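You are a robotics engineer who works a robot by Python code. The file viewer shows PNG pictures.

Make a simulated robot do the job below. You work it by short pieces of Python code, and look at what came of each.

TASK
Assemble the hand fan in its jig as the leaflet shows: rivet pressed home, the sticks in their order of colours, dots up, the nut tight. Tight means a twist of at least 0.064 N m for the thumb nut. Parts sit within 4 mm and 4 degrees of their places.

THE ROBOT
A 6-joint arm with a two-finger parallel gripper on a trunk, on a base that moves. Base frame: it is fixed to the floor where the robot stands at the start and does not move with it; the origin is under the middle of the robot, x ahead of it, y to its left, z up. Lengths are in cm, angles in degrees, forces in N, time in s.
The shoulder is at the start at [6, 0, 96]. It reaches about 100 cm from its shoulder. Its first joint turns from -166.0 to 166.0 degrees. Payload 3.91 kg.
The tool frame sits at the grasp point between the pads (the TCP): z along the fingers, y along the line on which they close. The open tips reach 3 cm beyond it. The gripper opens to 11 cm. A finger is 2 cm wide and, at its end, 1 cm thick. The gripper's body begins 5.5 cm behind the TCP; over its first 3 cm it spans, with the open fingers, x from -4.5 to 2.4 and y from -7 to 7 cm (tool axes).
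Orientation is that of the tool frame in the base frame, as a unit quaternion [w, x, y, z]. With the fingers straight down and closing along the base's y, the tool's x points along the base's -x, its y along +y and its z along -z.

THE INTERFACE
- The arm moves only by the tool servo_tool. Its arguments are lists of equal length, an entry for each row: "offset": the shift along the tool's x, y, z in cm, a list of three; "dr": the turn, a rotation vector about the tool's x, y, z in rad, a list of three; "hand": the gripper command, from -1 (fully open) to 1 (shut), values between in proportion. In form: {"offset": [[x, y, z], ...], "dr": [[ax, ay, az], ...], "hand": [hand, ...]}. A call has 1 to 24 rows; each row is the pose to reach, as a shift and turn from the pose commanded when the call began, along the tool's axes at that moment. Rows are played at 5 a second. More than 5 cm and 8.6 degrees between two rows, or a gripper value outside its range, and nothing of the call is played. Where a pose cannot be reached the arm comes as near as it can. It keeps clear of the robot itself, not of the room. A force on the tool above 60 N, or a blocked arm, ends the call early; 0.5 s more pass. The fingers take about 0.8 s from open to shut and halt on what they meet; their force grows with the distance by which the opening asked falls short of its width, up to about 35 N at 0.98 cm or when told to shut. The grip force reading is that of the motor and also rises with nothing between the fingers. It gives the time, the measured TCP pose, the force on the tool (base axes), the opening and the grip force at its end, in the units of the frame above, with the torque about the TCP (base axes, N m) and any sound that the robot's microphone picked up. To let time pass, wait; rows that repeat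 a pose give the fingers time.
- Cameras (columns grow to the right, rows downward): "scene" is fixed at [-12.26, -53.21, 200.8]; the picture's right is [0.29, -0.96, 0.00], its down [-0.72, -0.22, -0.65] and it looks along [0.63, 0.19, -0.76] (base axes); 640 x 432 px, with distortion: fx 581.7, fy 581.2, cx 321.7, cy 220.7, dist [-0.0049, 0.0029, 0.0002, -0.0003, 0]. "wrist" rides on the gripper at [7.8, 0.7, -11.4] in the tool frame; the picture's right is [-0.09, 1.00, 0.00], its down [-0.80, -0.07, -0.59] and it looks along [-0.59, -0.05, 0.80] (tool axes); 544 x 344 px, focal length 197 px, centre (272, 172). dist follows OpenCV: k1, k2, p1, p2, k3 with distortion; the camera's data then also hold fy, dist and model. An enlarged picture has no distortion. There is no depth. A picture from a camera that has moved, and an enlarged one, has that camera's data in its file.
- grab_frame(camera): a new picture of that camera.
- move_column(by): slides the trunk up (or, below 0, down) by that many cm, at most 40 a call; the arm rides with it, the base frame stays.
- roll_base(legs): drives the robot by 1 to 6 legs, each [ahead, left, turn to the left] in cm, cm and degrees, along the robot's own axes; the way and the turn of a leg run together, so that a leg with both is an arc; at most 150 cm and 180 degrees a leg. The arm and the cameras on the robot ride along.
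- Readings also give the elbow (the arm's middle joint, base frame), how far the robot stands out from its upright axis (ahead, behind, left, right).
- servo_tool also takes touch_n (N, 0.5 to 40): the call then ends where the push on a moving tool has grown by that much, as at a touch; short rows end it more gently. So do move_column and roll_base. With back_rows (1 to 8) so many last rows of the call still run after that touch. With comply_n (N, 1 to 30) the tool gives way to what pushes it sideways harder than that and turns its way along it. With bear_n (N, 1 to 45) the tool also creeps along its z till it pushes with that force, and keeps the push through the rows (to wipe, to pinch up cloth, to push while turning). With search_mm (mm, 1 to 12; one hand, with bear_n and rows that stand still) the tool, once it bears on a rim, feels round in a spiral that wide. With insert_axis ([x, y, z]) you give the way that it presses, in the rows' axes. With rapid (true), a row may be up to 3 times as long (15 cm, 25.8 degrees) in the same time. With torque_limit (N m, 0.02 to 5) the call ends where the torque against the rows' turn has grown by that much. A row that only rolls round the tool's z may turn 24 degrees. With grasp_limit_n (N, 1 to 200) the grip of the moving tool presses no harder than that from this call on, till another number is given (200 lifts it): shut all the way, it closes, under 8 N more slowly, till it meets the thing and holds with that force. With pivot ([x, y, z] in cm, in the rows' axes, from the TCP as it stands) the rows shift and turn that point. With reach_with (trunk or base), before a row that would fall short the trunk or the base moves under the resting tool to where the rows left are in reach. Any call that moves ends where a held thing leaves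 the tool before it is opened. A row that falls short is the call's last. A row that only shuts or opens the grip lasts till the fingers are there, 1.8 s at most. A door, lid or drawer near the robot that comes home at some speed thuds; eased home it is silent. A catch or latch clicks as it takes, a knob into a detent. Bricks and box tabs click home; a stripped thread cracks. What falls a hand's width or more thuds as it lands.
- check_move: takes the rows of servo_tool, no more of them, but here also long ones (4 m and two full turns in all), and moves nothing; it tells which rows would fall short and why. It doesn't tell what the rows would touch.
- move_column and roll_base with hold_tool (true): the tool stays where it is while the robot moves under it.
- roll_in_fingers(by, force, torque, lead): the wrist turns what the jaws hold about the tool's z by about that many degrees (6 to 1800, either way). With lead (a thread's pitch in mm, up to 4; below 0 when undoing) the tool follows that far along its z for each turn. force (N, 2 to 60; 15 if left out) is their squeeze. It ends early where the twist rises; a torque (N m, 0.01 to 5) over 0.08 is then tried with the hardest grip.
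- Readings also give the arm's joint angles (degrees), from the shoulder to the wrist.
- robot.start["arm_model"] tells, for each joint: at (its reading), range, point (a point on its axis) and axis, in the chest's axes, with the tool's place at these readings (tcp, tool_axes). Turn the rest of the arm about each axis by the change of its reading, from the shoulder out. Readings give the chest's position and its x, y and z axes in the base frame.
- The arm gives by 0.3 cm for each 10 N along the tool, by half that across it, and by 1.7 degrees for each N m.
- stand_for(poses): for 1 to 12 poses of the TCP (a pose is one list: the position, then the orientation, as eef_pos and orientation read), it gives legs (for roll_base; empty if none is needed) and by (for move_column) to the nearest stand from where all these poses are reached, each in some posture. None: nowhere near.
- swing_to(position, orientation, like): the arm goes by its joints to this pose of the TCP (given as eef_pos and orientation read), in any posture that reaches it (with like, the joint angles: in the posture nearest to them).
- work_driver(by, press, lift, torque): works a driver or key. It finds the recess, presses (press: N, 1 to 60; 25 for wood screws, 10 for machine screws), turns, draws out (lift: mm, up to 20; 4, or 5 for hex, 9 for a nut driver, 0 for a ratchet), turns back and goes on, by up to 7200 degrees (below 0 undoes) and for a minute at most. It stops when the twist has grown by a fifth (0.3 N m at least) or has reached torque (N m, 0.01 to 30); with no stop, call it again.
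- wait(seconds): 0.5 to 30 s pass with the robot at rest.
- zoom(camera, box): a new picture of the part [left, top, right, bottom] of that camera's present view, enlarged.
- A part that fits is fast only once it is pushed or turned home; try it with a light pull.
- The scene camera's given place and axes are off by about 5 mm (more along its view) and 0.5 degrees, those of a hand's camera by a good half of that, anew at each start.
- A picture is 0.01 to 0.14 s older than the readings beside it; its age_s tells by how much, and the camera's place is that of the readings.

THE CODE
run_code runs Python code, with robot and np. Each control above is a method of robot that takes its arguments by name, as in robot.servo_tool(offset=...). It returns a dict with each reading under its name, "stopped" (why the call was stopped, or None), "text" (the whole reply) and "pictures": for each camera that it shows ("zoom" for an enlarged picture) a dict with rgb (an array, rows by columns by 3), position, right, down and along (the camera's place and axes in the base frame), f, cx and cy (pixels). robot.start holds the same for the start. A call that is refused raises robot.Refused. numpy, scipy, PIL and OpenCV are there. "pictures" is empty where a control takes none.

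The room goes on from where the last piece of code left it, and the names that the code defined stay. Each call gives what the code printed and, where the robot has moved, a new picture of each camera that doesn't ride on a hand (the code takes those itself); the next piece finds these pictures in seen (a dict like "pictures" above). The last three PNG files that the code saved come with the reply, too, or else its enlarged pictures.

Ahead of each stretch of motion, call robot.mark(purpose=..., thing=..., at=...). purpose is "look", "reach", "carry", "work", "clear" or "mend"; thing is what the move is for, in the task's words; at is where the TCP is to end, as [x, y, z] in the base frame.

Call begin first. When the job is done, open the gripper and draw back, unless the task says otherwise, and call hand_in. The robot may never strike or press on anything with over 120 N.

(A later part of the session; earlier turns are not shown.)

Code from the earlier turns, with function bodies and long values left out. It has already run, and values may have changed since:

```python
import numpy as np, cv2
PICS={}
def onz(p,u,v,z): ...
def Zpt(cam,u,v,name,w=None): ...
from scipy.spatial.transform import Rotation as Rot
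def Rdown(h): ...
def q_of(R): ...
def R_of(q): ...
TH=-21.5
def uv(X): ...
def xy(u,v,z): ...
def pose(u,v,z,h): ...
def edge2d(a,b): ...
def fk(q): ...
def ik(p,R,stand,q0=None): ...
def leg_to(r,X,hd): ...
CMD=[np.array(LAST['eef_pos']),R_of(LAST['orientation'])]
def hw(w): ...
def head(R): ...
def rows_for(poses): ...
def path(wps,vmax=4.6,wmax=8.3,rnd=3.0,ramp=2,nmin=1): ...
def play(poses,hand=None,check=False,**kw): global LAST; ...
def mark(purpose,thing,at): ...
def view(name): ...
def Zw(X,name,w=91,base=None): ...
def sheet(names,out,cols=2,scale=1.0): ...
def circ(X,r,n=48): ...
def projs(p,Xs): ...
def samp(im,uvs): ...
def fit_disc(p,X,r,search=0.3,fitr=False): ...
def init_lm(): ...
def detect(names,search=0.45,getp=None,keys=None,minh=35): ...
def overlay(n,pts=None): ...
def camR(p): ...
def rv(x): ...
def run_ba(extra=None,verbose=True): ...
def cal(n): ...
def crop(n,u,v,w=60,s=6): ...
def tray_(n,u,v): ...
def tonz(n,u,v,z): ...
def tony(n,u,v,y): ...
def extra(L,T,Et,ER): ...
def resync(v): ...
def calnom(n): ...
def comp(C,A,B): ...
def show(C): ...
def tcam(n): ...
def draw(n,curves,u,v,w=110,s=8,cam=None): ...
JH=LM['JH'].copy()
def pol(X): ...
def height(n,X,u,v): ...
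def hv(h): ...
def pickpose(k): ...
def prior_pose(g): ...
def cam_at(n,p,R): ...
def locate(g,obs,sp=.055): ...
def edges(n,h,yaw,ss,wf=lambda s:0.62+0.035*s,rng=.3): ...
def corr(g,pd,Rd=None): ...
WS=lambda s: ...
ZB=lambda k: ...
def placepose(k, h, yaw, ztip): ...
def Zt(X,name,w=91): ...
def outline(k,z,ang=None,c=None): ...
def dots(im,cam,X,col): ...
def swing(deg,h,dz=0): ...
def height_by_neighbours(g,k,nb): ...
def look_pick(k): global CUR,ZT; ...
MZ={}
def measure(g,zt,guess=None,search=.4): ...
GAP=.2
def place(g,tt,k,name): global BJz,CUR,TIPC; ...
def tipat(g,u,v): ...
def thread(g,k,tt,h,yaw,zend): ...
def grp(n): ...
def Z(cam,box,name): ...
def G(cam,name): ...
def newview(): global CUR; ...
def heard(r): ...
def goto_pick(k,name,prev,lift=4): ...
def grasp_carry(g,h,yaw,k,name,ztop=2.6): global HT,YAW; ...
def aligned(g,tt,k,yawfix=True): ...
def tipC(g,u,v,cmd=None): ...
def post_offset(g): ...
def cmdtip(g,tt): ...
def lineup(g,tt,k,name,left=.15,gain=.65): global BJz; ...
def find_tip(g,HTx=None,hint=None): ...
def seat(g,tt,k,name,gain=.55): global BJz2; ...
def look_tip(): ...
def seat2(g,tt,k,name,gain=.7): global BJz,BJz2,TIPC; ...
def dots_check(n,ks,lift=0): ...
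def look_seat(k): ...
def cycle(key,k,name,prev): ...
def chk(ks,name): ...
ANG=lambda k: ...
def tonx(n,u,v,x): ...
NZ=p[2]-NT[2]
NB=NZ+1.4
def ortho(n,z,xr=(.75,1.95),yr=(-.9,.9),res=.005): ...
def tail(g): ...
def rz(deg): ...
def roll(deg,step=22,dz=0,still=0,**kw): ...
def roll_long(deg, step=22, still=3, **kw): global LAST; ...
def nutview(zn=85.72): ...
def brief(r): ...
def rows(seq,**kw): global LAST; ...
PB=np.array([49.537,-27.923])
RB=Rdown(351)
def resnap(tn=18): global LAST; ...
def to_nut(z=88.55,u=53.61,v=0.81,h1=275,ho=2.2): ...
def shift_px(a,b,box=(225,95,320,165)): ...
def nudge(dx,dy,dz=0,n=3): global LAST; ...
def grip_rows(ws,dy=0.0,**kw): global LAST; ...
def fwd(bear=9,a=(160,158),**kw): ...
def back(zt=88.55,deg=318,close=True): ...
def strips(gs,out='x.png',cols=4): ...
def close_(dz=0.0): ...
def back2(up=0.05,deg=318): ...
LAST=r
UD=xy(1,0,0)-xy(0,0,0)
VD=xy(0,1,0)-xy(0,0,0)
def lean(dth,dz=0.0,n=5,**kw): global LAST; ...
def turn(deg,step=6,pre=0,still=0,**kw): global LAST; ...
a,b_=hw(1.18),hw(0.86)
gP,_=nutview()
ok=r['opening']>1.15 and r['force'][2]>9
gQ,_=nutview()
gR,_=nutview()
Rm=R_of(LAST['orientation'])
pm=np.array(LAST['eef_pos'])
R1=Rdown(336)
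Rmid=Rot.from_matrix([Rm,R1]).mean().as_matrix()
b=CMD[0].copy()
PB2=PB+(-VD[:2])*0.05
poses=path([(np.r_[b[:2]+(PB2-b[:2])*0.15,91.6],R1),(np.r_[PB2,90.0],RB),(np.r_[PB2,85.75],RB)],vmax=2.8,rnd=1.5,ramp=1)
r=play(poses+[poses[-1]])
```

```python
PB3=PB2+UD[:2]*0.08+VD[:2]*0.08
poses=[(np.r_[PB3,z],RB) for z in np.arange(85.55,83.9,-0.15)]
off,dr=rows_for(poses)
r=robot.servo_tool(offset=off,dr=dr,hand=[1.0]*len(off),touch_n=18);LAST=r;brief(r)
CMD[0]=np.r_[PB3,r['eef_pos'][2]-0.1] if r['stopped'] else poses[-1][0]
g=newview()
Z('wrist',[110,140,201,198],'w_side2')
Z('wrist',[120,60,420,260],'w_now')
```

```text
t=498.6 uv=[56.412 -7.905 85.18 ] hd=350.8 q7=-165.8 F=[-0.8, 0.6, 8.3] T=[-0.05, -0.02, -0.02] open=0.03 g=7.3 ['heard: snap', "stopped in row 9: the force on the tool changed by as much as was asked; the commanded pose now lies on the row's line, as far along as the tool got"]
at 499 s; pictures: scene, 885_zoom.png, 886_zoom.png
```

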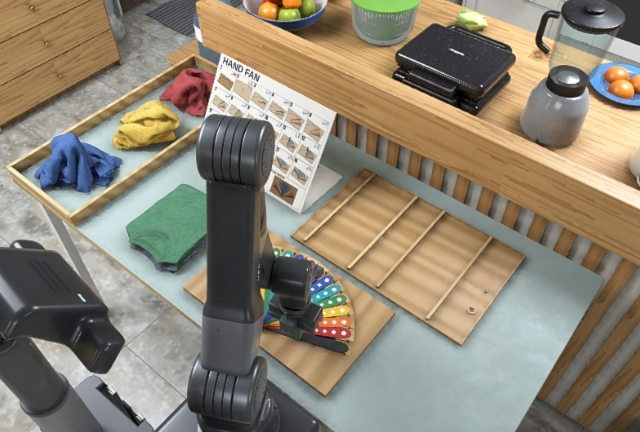

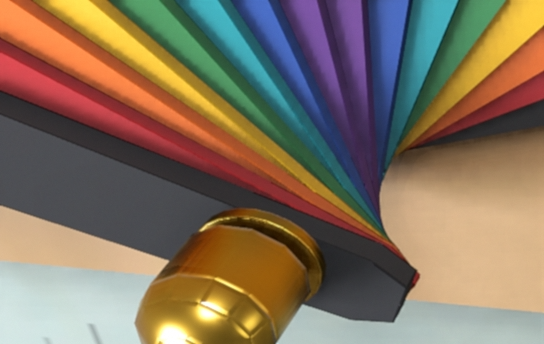

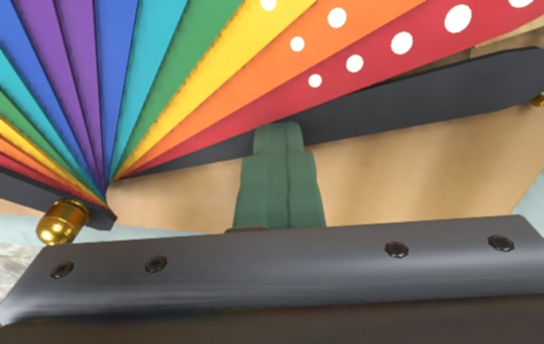

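```python
b=CMD[0].copy();E=xy(48,21,103)
mark('clear','hand fan',E)
poses=[(np.r_[b[:2],85.5],RB)]
CMD[0]=poses[0][0].copy()
rest=path([(np.r_[b[:2],97],RB),(E,Rdown(351))],vmax=3.8,rnd=6.0)
CMD[0]=b
poses+=rest
hs=[1.0 if p_[0][2]<93 else -1.0 for p_ in poses]
print(len(poses),[np.round(uv(p_[0]),1) for p_ in poses])
r=play(poses,hand=hs)
r=robot.wait(seconds=20);brief(r)
Z('scene',[200,235,370,350],'s_x');dots_check('s_x',range(1,15))
g=newview();sheet([g],'x.png',cols=1,scale=2)
```

```text
14 [array([56.4, -7.8, 85.5]), array([56.4, -7.8, 86.7]), array([56.4, -7.8, 89.2]), array([56.4, -7.7, 92.8]), array([55.9, -6.2, 96.1]), array([55.1, -3.2, 97.9]), array([54. ,  0.3, 98.7]), array([53. ,  3.7, 99.4]), array([ 52. ,   7.2, 100.1]), array([ 51. ,  10.6, 100.8]), array([ 50. ,  14.1, 101.6]), array([ 49. ,  17.5, 102.3]), array([ 48.3,  19.8, 102.8]), array([ 48.,  21., 103.])]
t=501.8 n=14 uv=[ 48.148  20.879 102.94 ] hd=351.1 err=[ 0.093 -0.167 -0.06 ] rot=[0.018 0.228 0.053] F=[-0.1, 0.1, 0.6] T=[0.0, 0.01, 0.02] open=10.96 g=0.0 cz=102.99 []
t=521.8 uv=[ 48.156  20.914 102.91 ] hd=351.1 q7=-117.3 F=[0.0, 0.3, -0.7] T=[-0.01, -0.06, -0.01] open=10.96 g=0.1 ['mean force: [0.01, 0.06, -0.01]']
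   stick 1: r 19.46 off slot 0.25 score 198
   stick 2: r 19.45 off slot -0.31 score 153
   stick 3: r 19.46 off slot -0.26 score 117
   stick 4: r 19.55 off slot -0.58 score 191
   stick 5: r 19.54 off slot -0.72 score 160
   stick 6: r 19.49 off slot -0.64 score 185
   stick 7: r 19.47 off slot -0.26 score 182
   stick 8: r 19.47 off slot -0.64 score 184
   stick 9: r 19.48 off slot -0.49 score 185
   stick 10: r 19.50 off slot -0.66 score 153
   stick 11: r 19.51 off slot -0.25 score 177
   stick 12: r 19.52 off slot 0.16 score 96
   stick 13: r 19.53 off slot -0.12 score 133
   stick 14: r 19.52 off slot -0.31 score 180
at 522 s; pictures: scene, x.png
```

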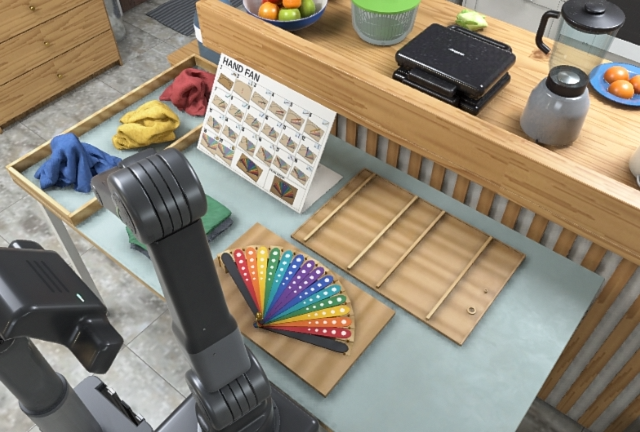

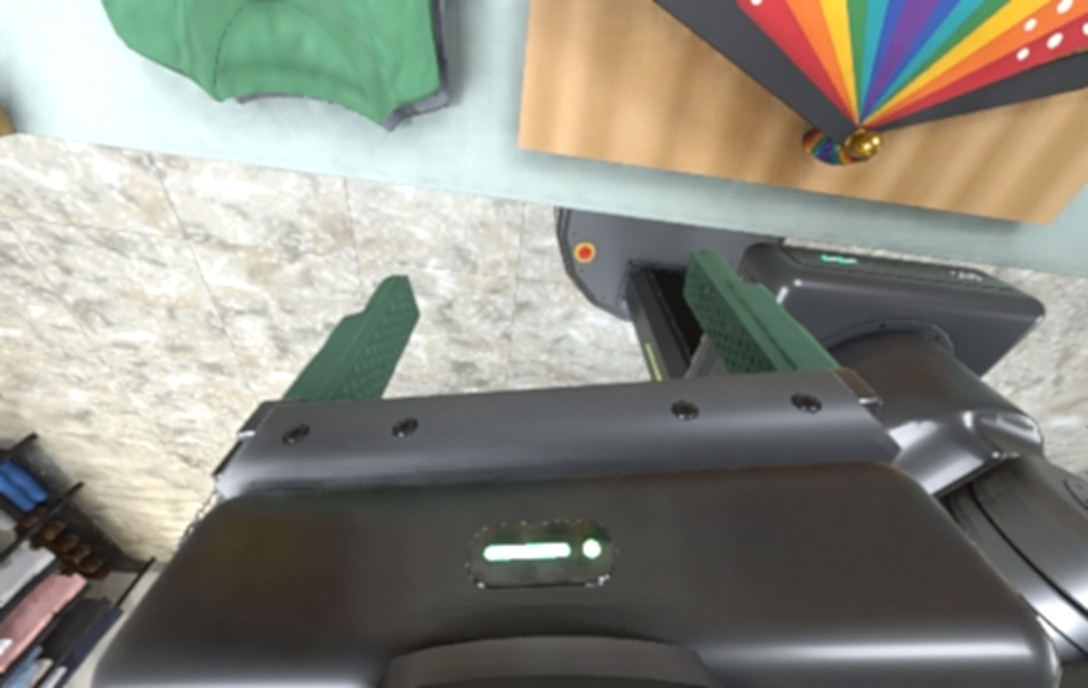

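```python
Z('scene',[205,232,365,360],'f1')
Z('scene',[190,110,330,212],'f2')
Z('scene',[440,270,520,330],'f3')
Z('wrist',[385,42,461,90],'f4')
Z('scene',[235,300,295,340],'f5')
sheet(['f1','f2'],'a.png',scale=1.4);sheet(['f3','f4','f5'],'b.png',scale=1.2)
```

```text
at 522 s; pictures: a.png, b.png
```

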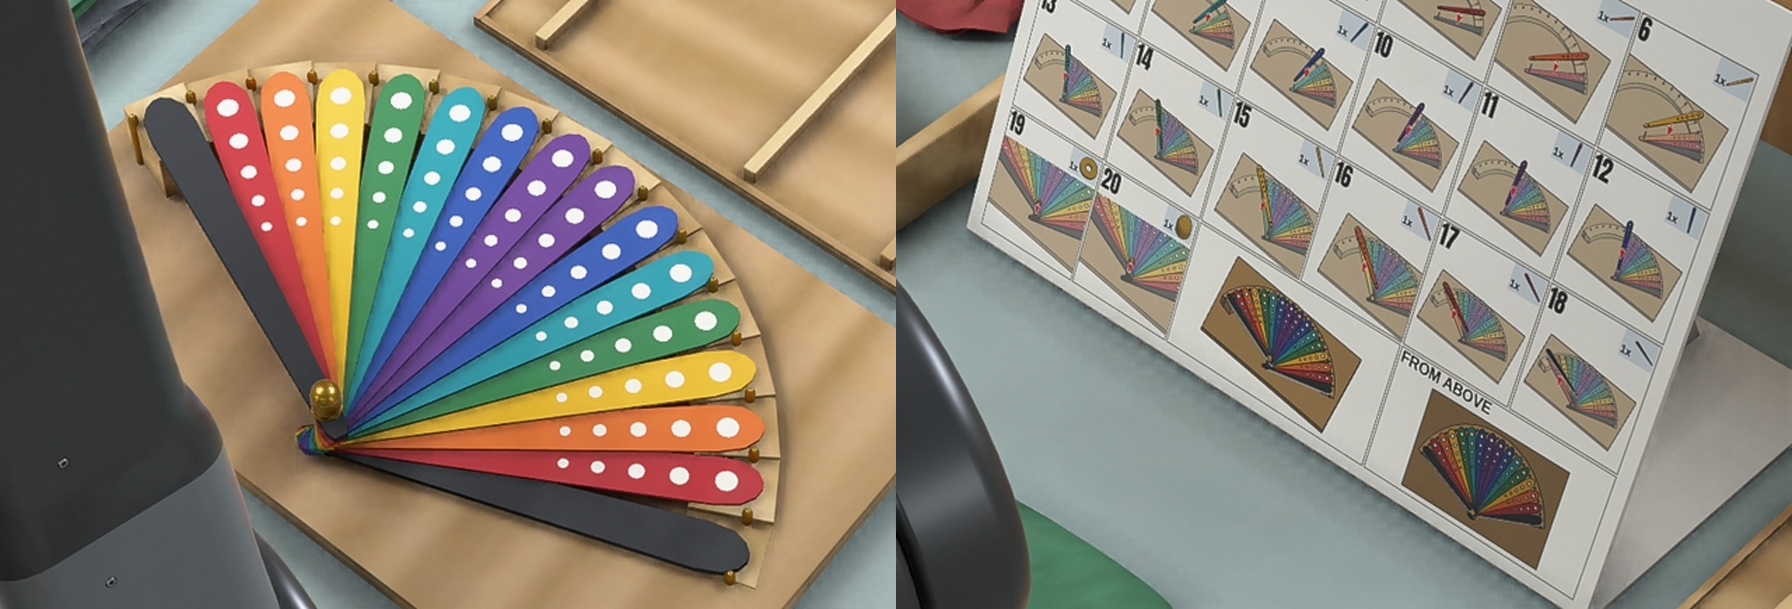

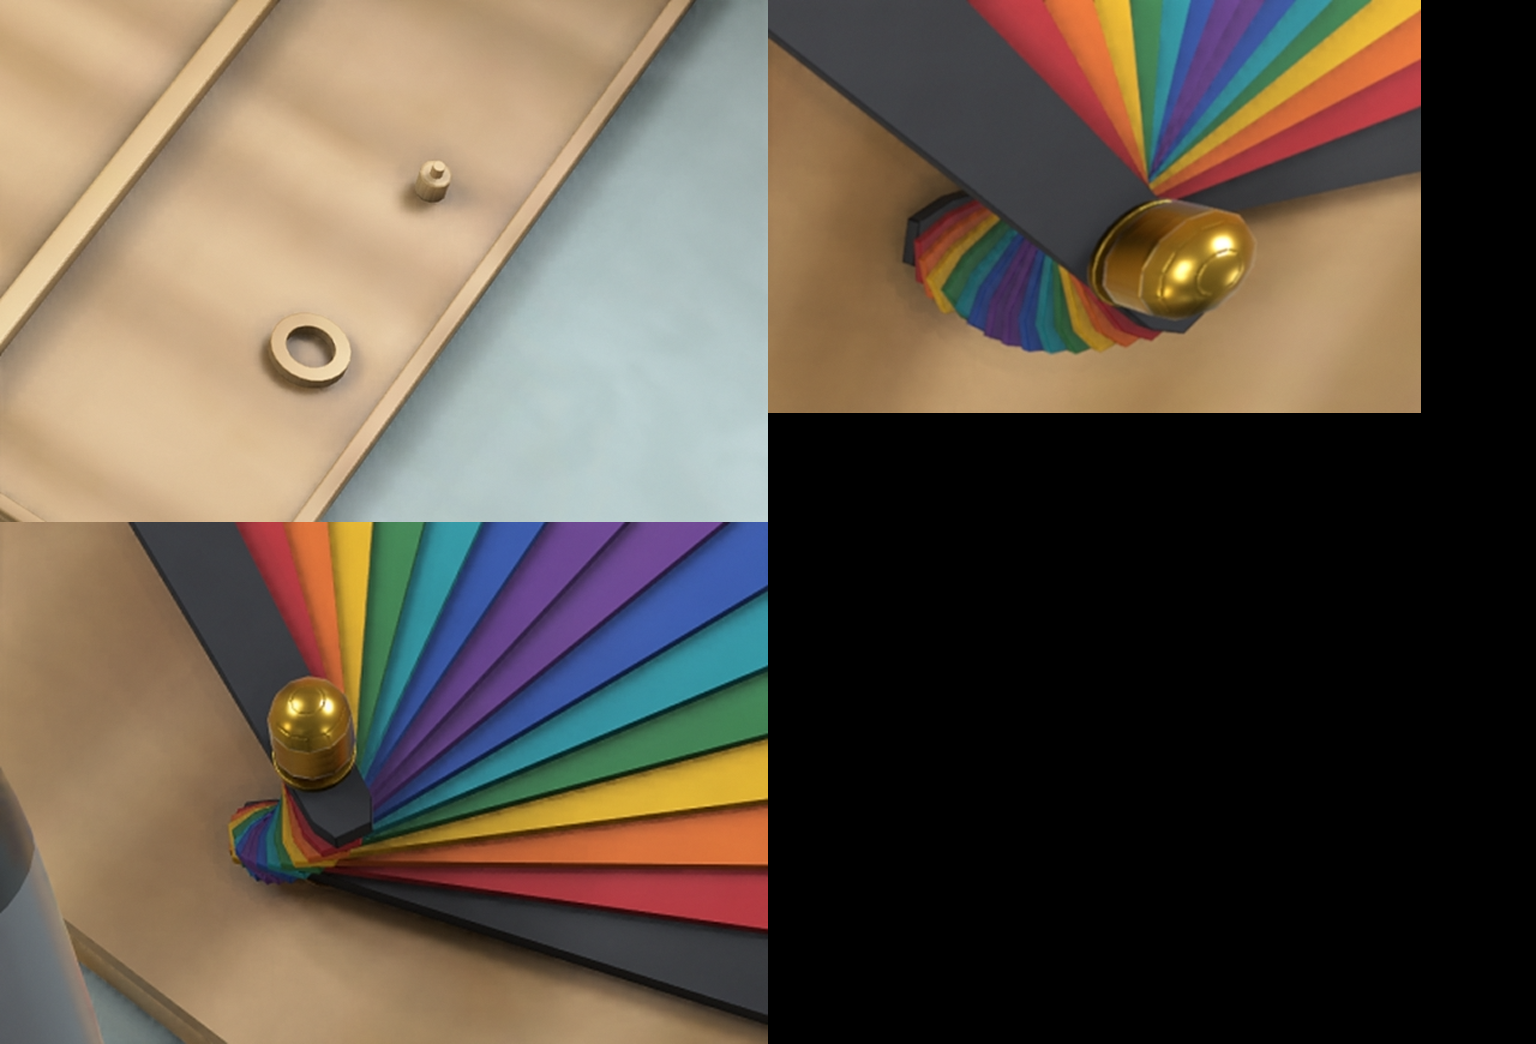

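```python
print([round(ZB(k),2) for k in range(16)])
Z('scene',[305,325,369,368],'t0')
Z('scene',[205,240,269,283],'t15')
sheet(['t0','t15'],'a.png',scale=1.4)
```

```text
[np.float64(81.59), np.float64(81.99), np.float64(82.19), np.float64(82.39), np.float64(82.59), np.float64(82.79), np.float64(82.99), np.float64(83.19), np.float64(83.39), np.float64(83.59), np.float64(83.79), np.float64(83.99), np.float64(84.19), np.float64(84.39), np.float64(84.59), np.float64(84.79)]
at 522 s; pictures: a.png
```

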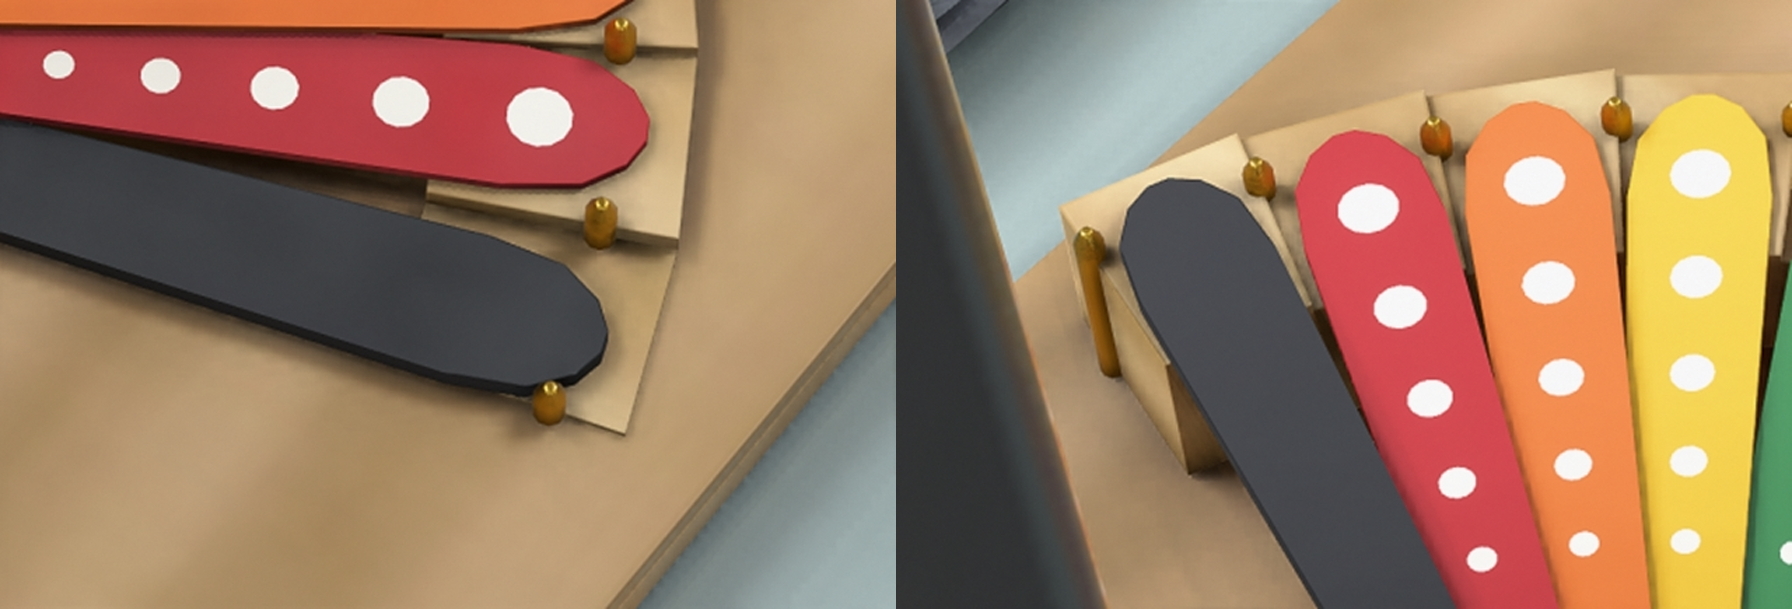

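```python
c=cal('t0');s=1.4
def P0(u,v,z): return pol(onz(c,u/s,v/s,z))
print('pin bases',P0(549,412,81.55),P0(600,236,81.75),P0(620,52,82.1))
print('pin tops',P0(550,387,82.4),P0(602,204,82.7))
for uu,vv in [(100,143),(300,187),(490,237),(100,261),(300,328),(445,372),(608,335)]:
    print((uu,vv),P0(uu,vv,81.99))
def ov(n,ks,dang=0):
    im=cv2.resize(np.asarray(PICS[n]['rgb']).astype(np.uint8),None,fx=1.6,fy=1.6,interpolation=cv2.INTER_CUBIC);c=cal(n)
    for k in ks:
        X=outline(k,ZB(k)+(.4 if k in(0,15) else .2),TH-67.6+9*k+dang)
        for a in projs(c,X)*1.6: cv2.circle(im,(int(a[0]),int(a[1])),2,(255,0,255),-1)
    return im
sheet([ov('t0',[0,1]),ov('t15',[15,14])],'a.png')
```

```text
pin bases [ 20.755 -72.326  81.55 ] [ 20.753 -63.49   81.75 ] [ 20.738 -54.512  82.1  ]
pin tops [ 20.748 -72.352  82.4  ] [ 20.742 -63.337  82.7  ]
(100, 143) [ 12.415 -64.284  81.99 ]
(300, 187) [ 15.801 -64.502  81.99 ]
(490, 237) [ 19.024 -65.077  81.99 ]
(100, 261) [ 13.092 -73.555  81.99 ]
(300, 328) [ 16.558 -73.194  81.99 ]
(445, 372) [ 19.018 -72.786  81.99 ]
(608, 335) [ 21.301 -68.525  81.99 ]
at 522 s; pictures: none, as the robot has not moved
```

View /tmp/a.png

```text
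The path /tmp/a.png does not exist. Please provide a valid path.
```

```python
sheet([ov('t0',[0,1]),ov('t15',[15,14])],'c.png',scale=0.9)
```

```text
at 522 s; pictures: c.png
```

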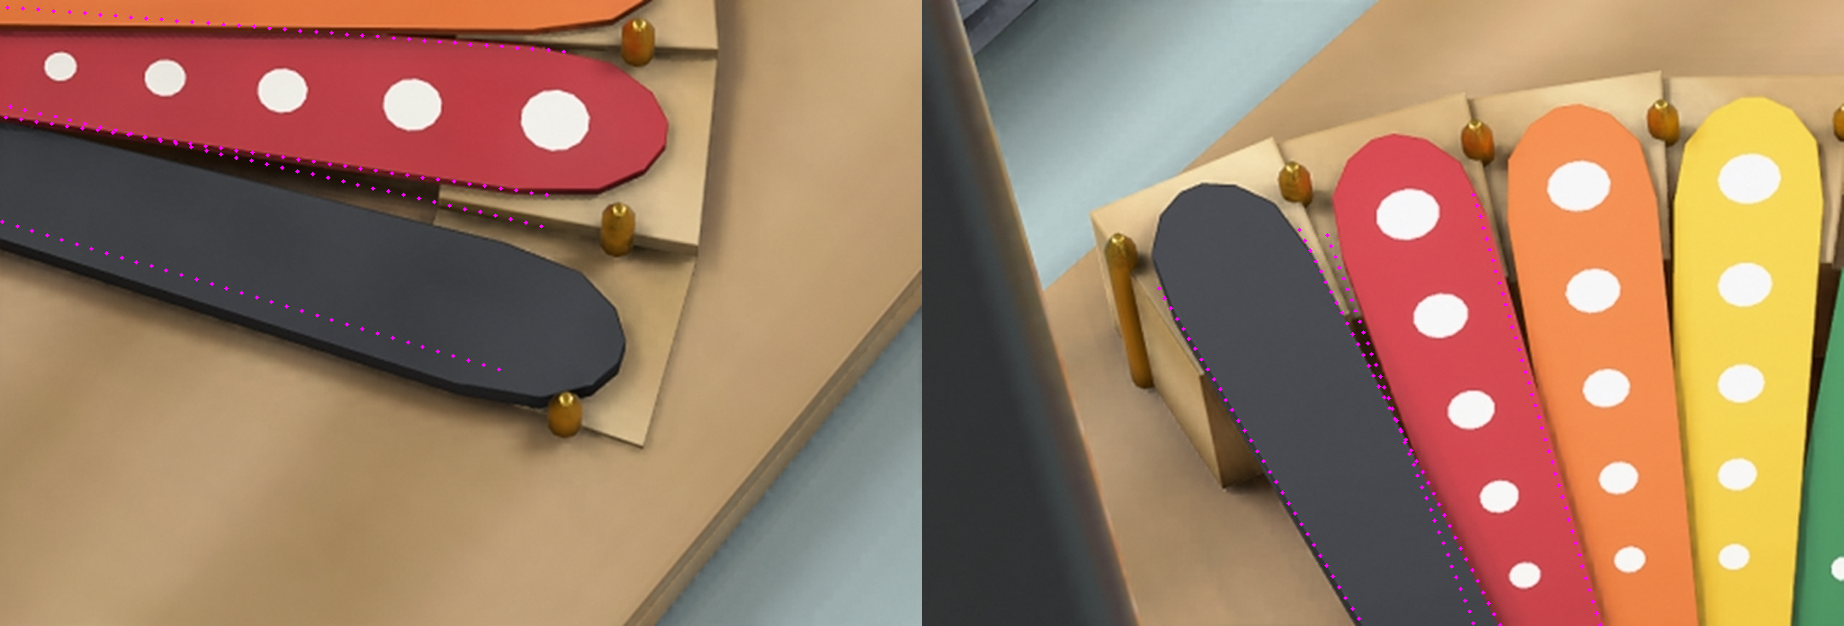

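```python
Z('scene',[210,250,240,270],'st15')
im=crop('st15',320,216,432,3)
sheet([im],'c.png',cols=1)
print(JH,[ (k,type(globals()[k])) for k in ('ZS','SH','SG','GAP','BJh','BJz','MZ','ZT','NZ','NB') ])
print(GAP,MZ,ZT,NZ,NB)
```

```text
[ 50.16  -18.886  81.479] [('ZS', <class 'numpy.float64'>), ('SH', <class 'numpy.float64'>), ('SG', <class 'float'>), ('GAP', <class 'float'>), ('BJh', <class 'float'>), ('BJz', <class 'numpy.float64'>), ('MZ', <class 'dict'>), ('ZT', <class 'numpy.float64'>), ('NZ', <class 'numpy.float64'>), ('NB', <class 'numpy.float64'>)]
0.2 {'hole': np.float64(2.399999999999997), 'grip': np.float64(2.575624841129031), 'r': np.float64(0.259098530424538), 'mid': np.float64(0.011038584438630594)} 2.2138392474467707 1.970559235900609 3.370559235900609
at 522 s; pictures: c.png
```

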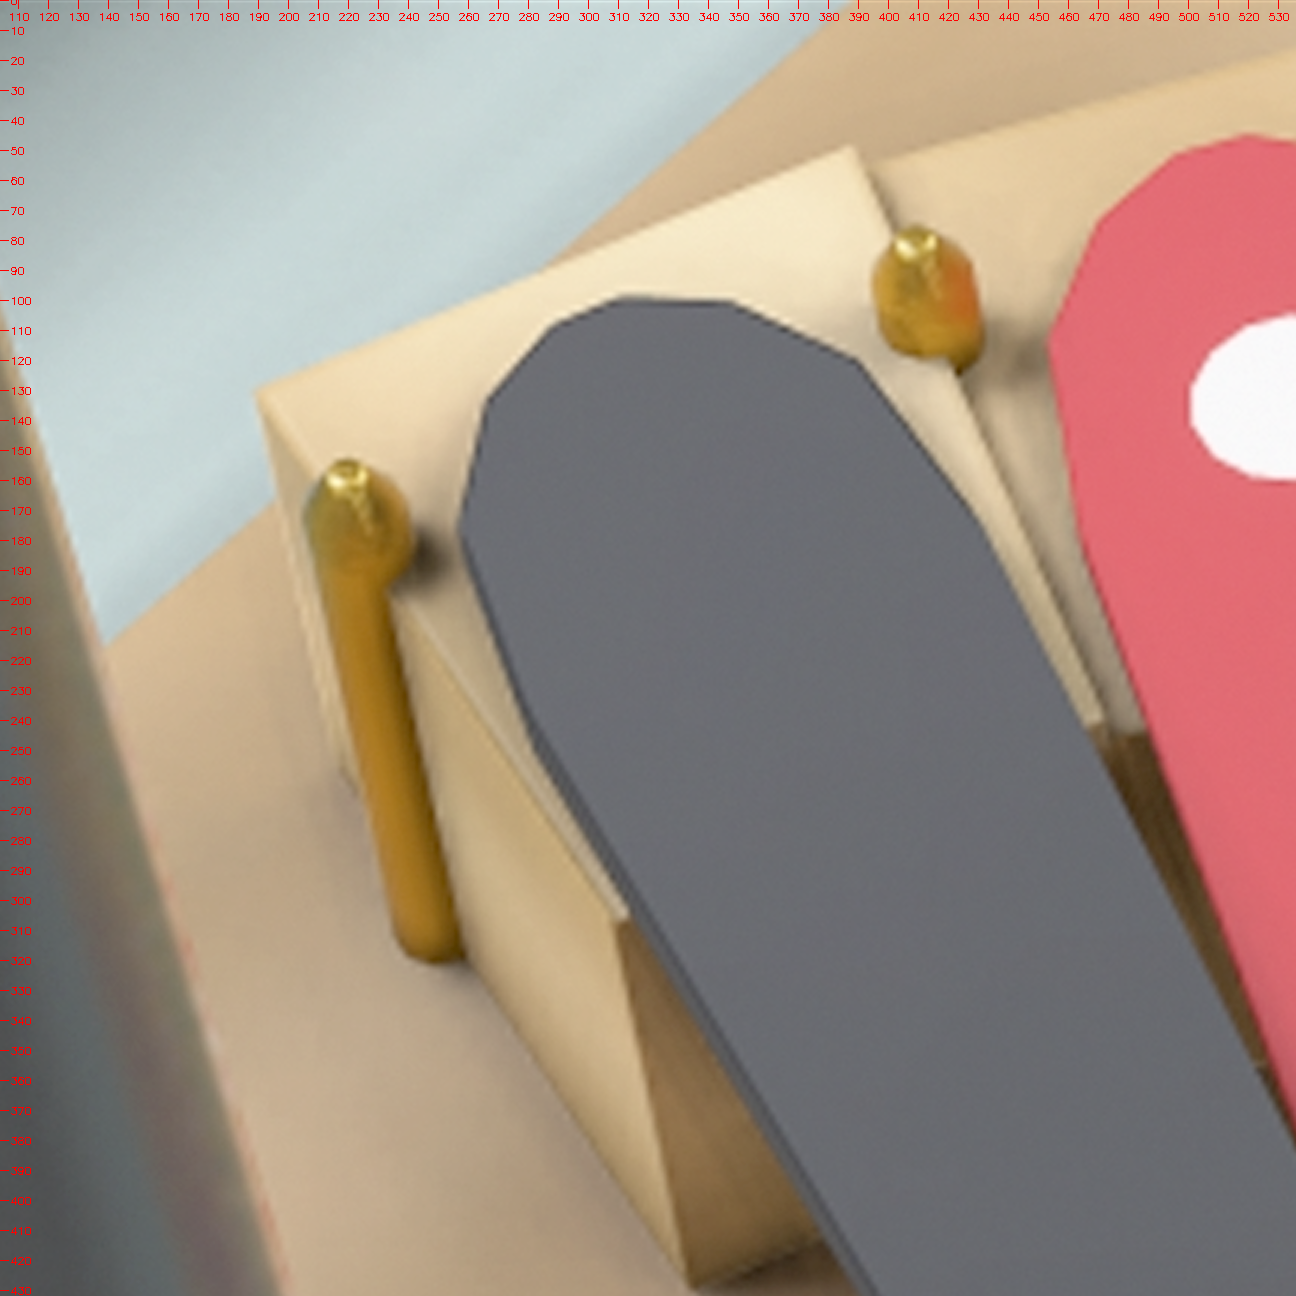

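```python
c=cal('st15')
for (bt,tp_) in [((334.5,430),(308,306)),((216,252),(188,129.5))]:
    B=onz(c,*bt,JH[2]);zs_=np.arange(83,87,.005)
    P=projs(c,np.c_[np.tile(B[:2],(len(zs_),1)),zs_]);d=np.linalg.norm(P-np.array(tp_),axis=1)
    print(pol(B),'step top z',zs_[d.argmin()].round(2),'over plate',(zs_[d.argmin()]-JH[2]).round(2),'res',d.min().round(1))
```

```text
[17.812 71.721 81.479] step top z 84.82 over plate 3.35 res 0.2
[22.042 71.711 81.479] step top z 84.75 over plate 3.28 res 0.6
at 522 s; pictures: none, as the robot has not moved
```

```python
mark('look','thumb nut',CMD[0])
for lim in (0.02,0.03,0.04,0.05):
    r=turn(1.5,step=1.5/20,torque_limit=lim)
    if not r['stopped']: print('no stop at',lim);break
```

```text
t=525.9 uv=[ 47.829  20.872 102.92 ] hd=349.6 q7=-115.0 F=[-0.8, -0.6, 0.2] T=[-0.02, -0.02, 0.01] open=10.96 g=0.0 []
no stop at 0.02
at 526 s; pictures: scene
```

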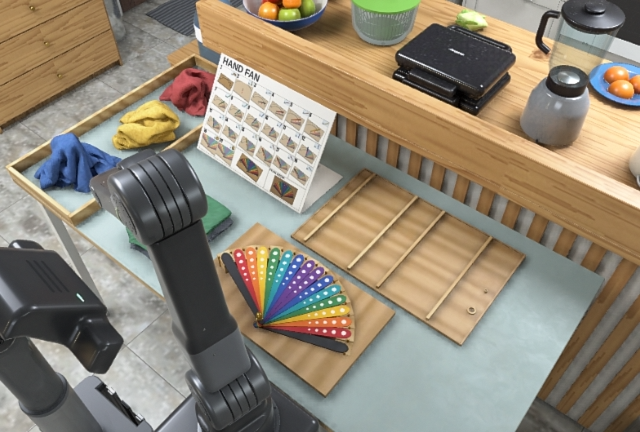

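```python
a=np.asarray(robot.start['pictures']['scene']['rgb']).astype(np.uint8)
b=np.asarray(robot.grab_frame(camera='scene')['pictures']['scene']['rgb']).astype(np.uint8)
sheet([a,b],'c.png',scale=1.4)
```

```text
at 526 s; pictures: c.png
```

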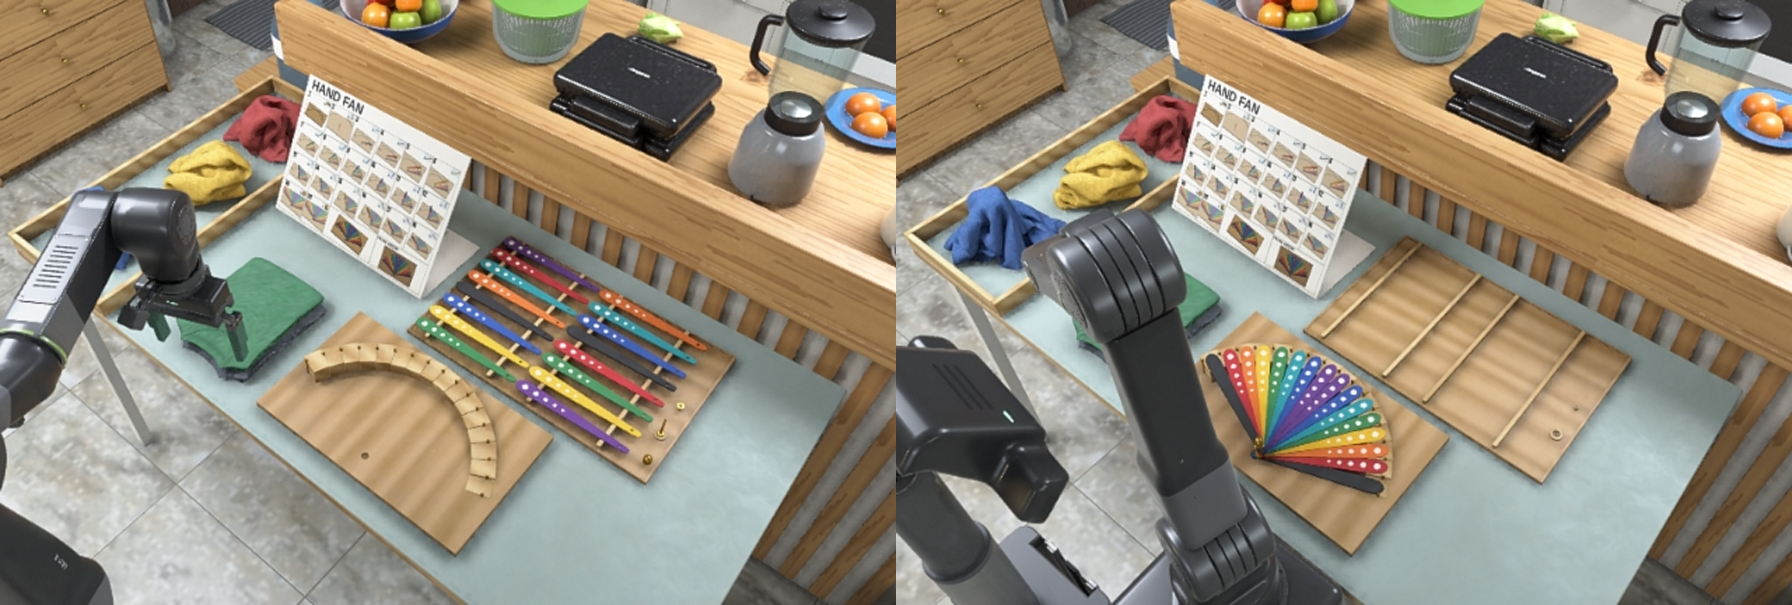

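Request:
hand_in()

```text
Handed in.
```

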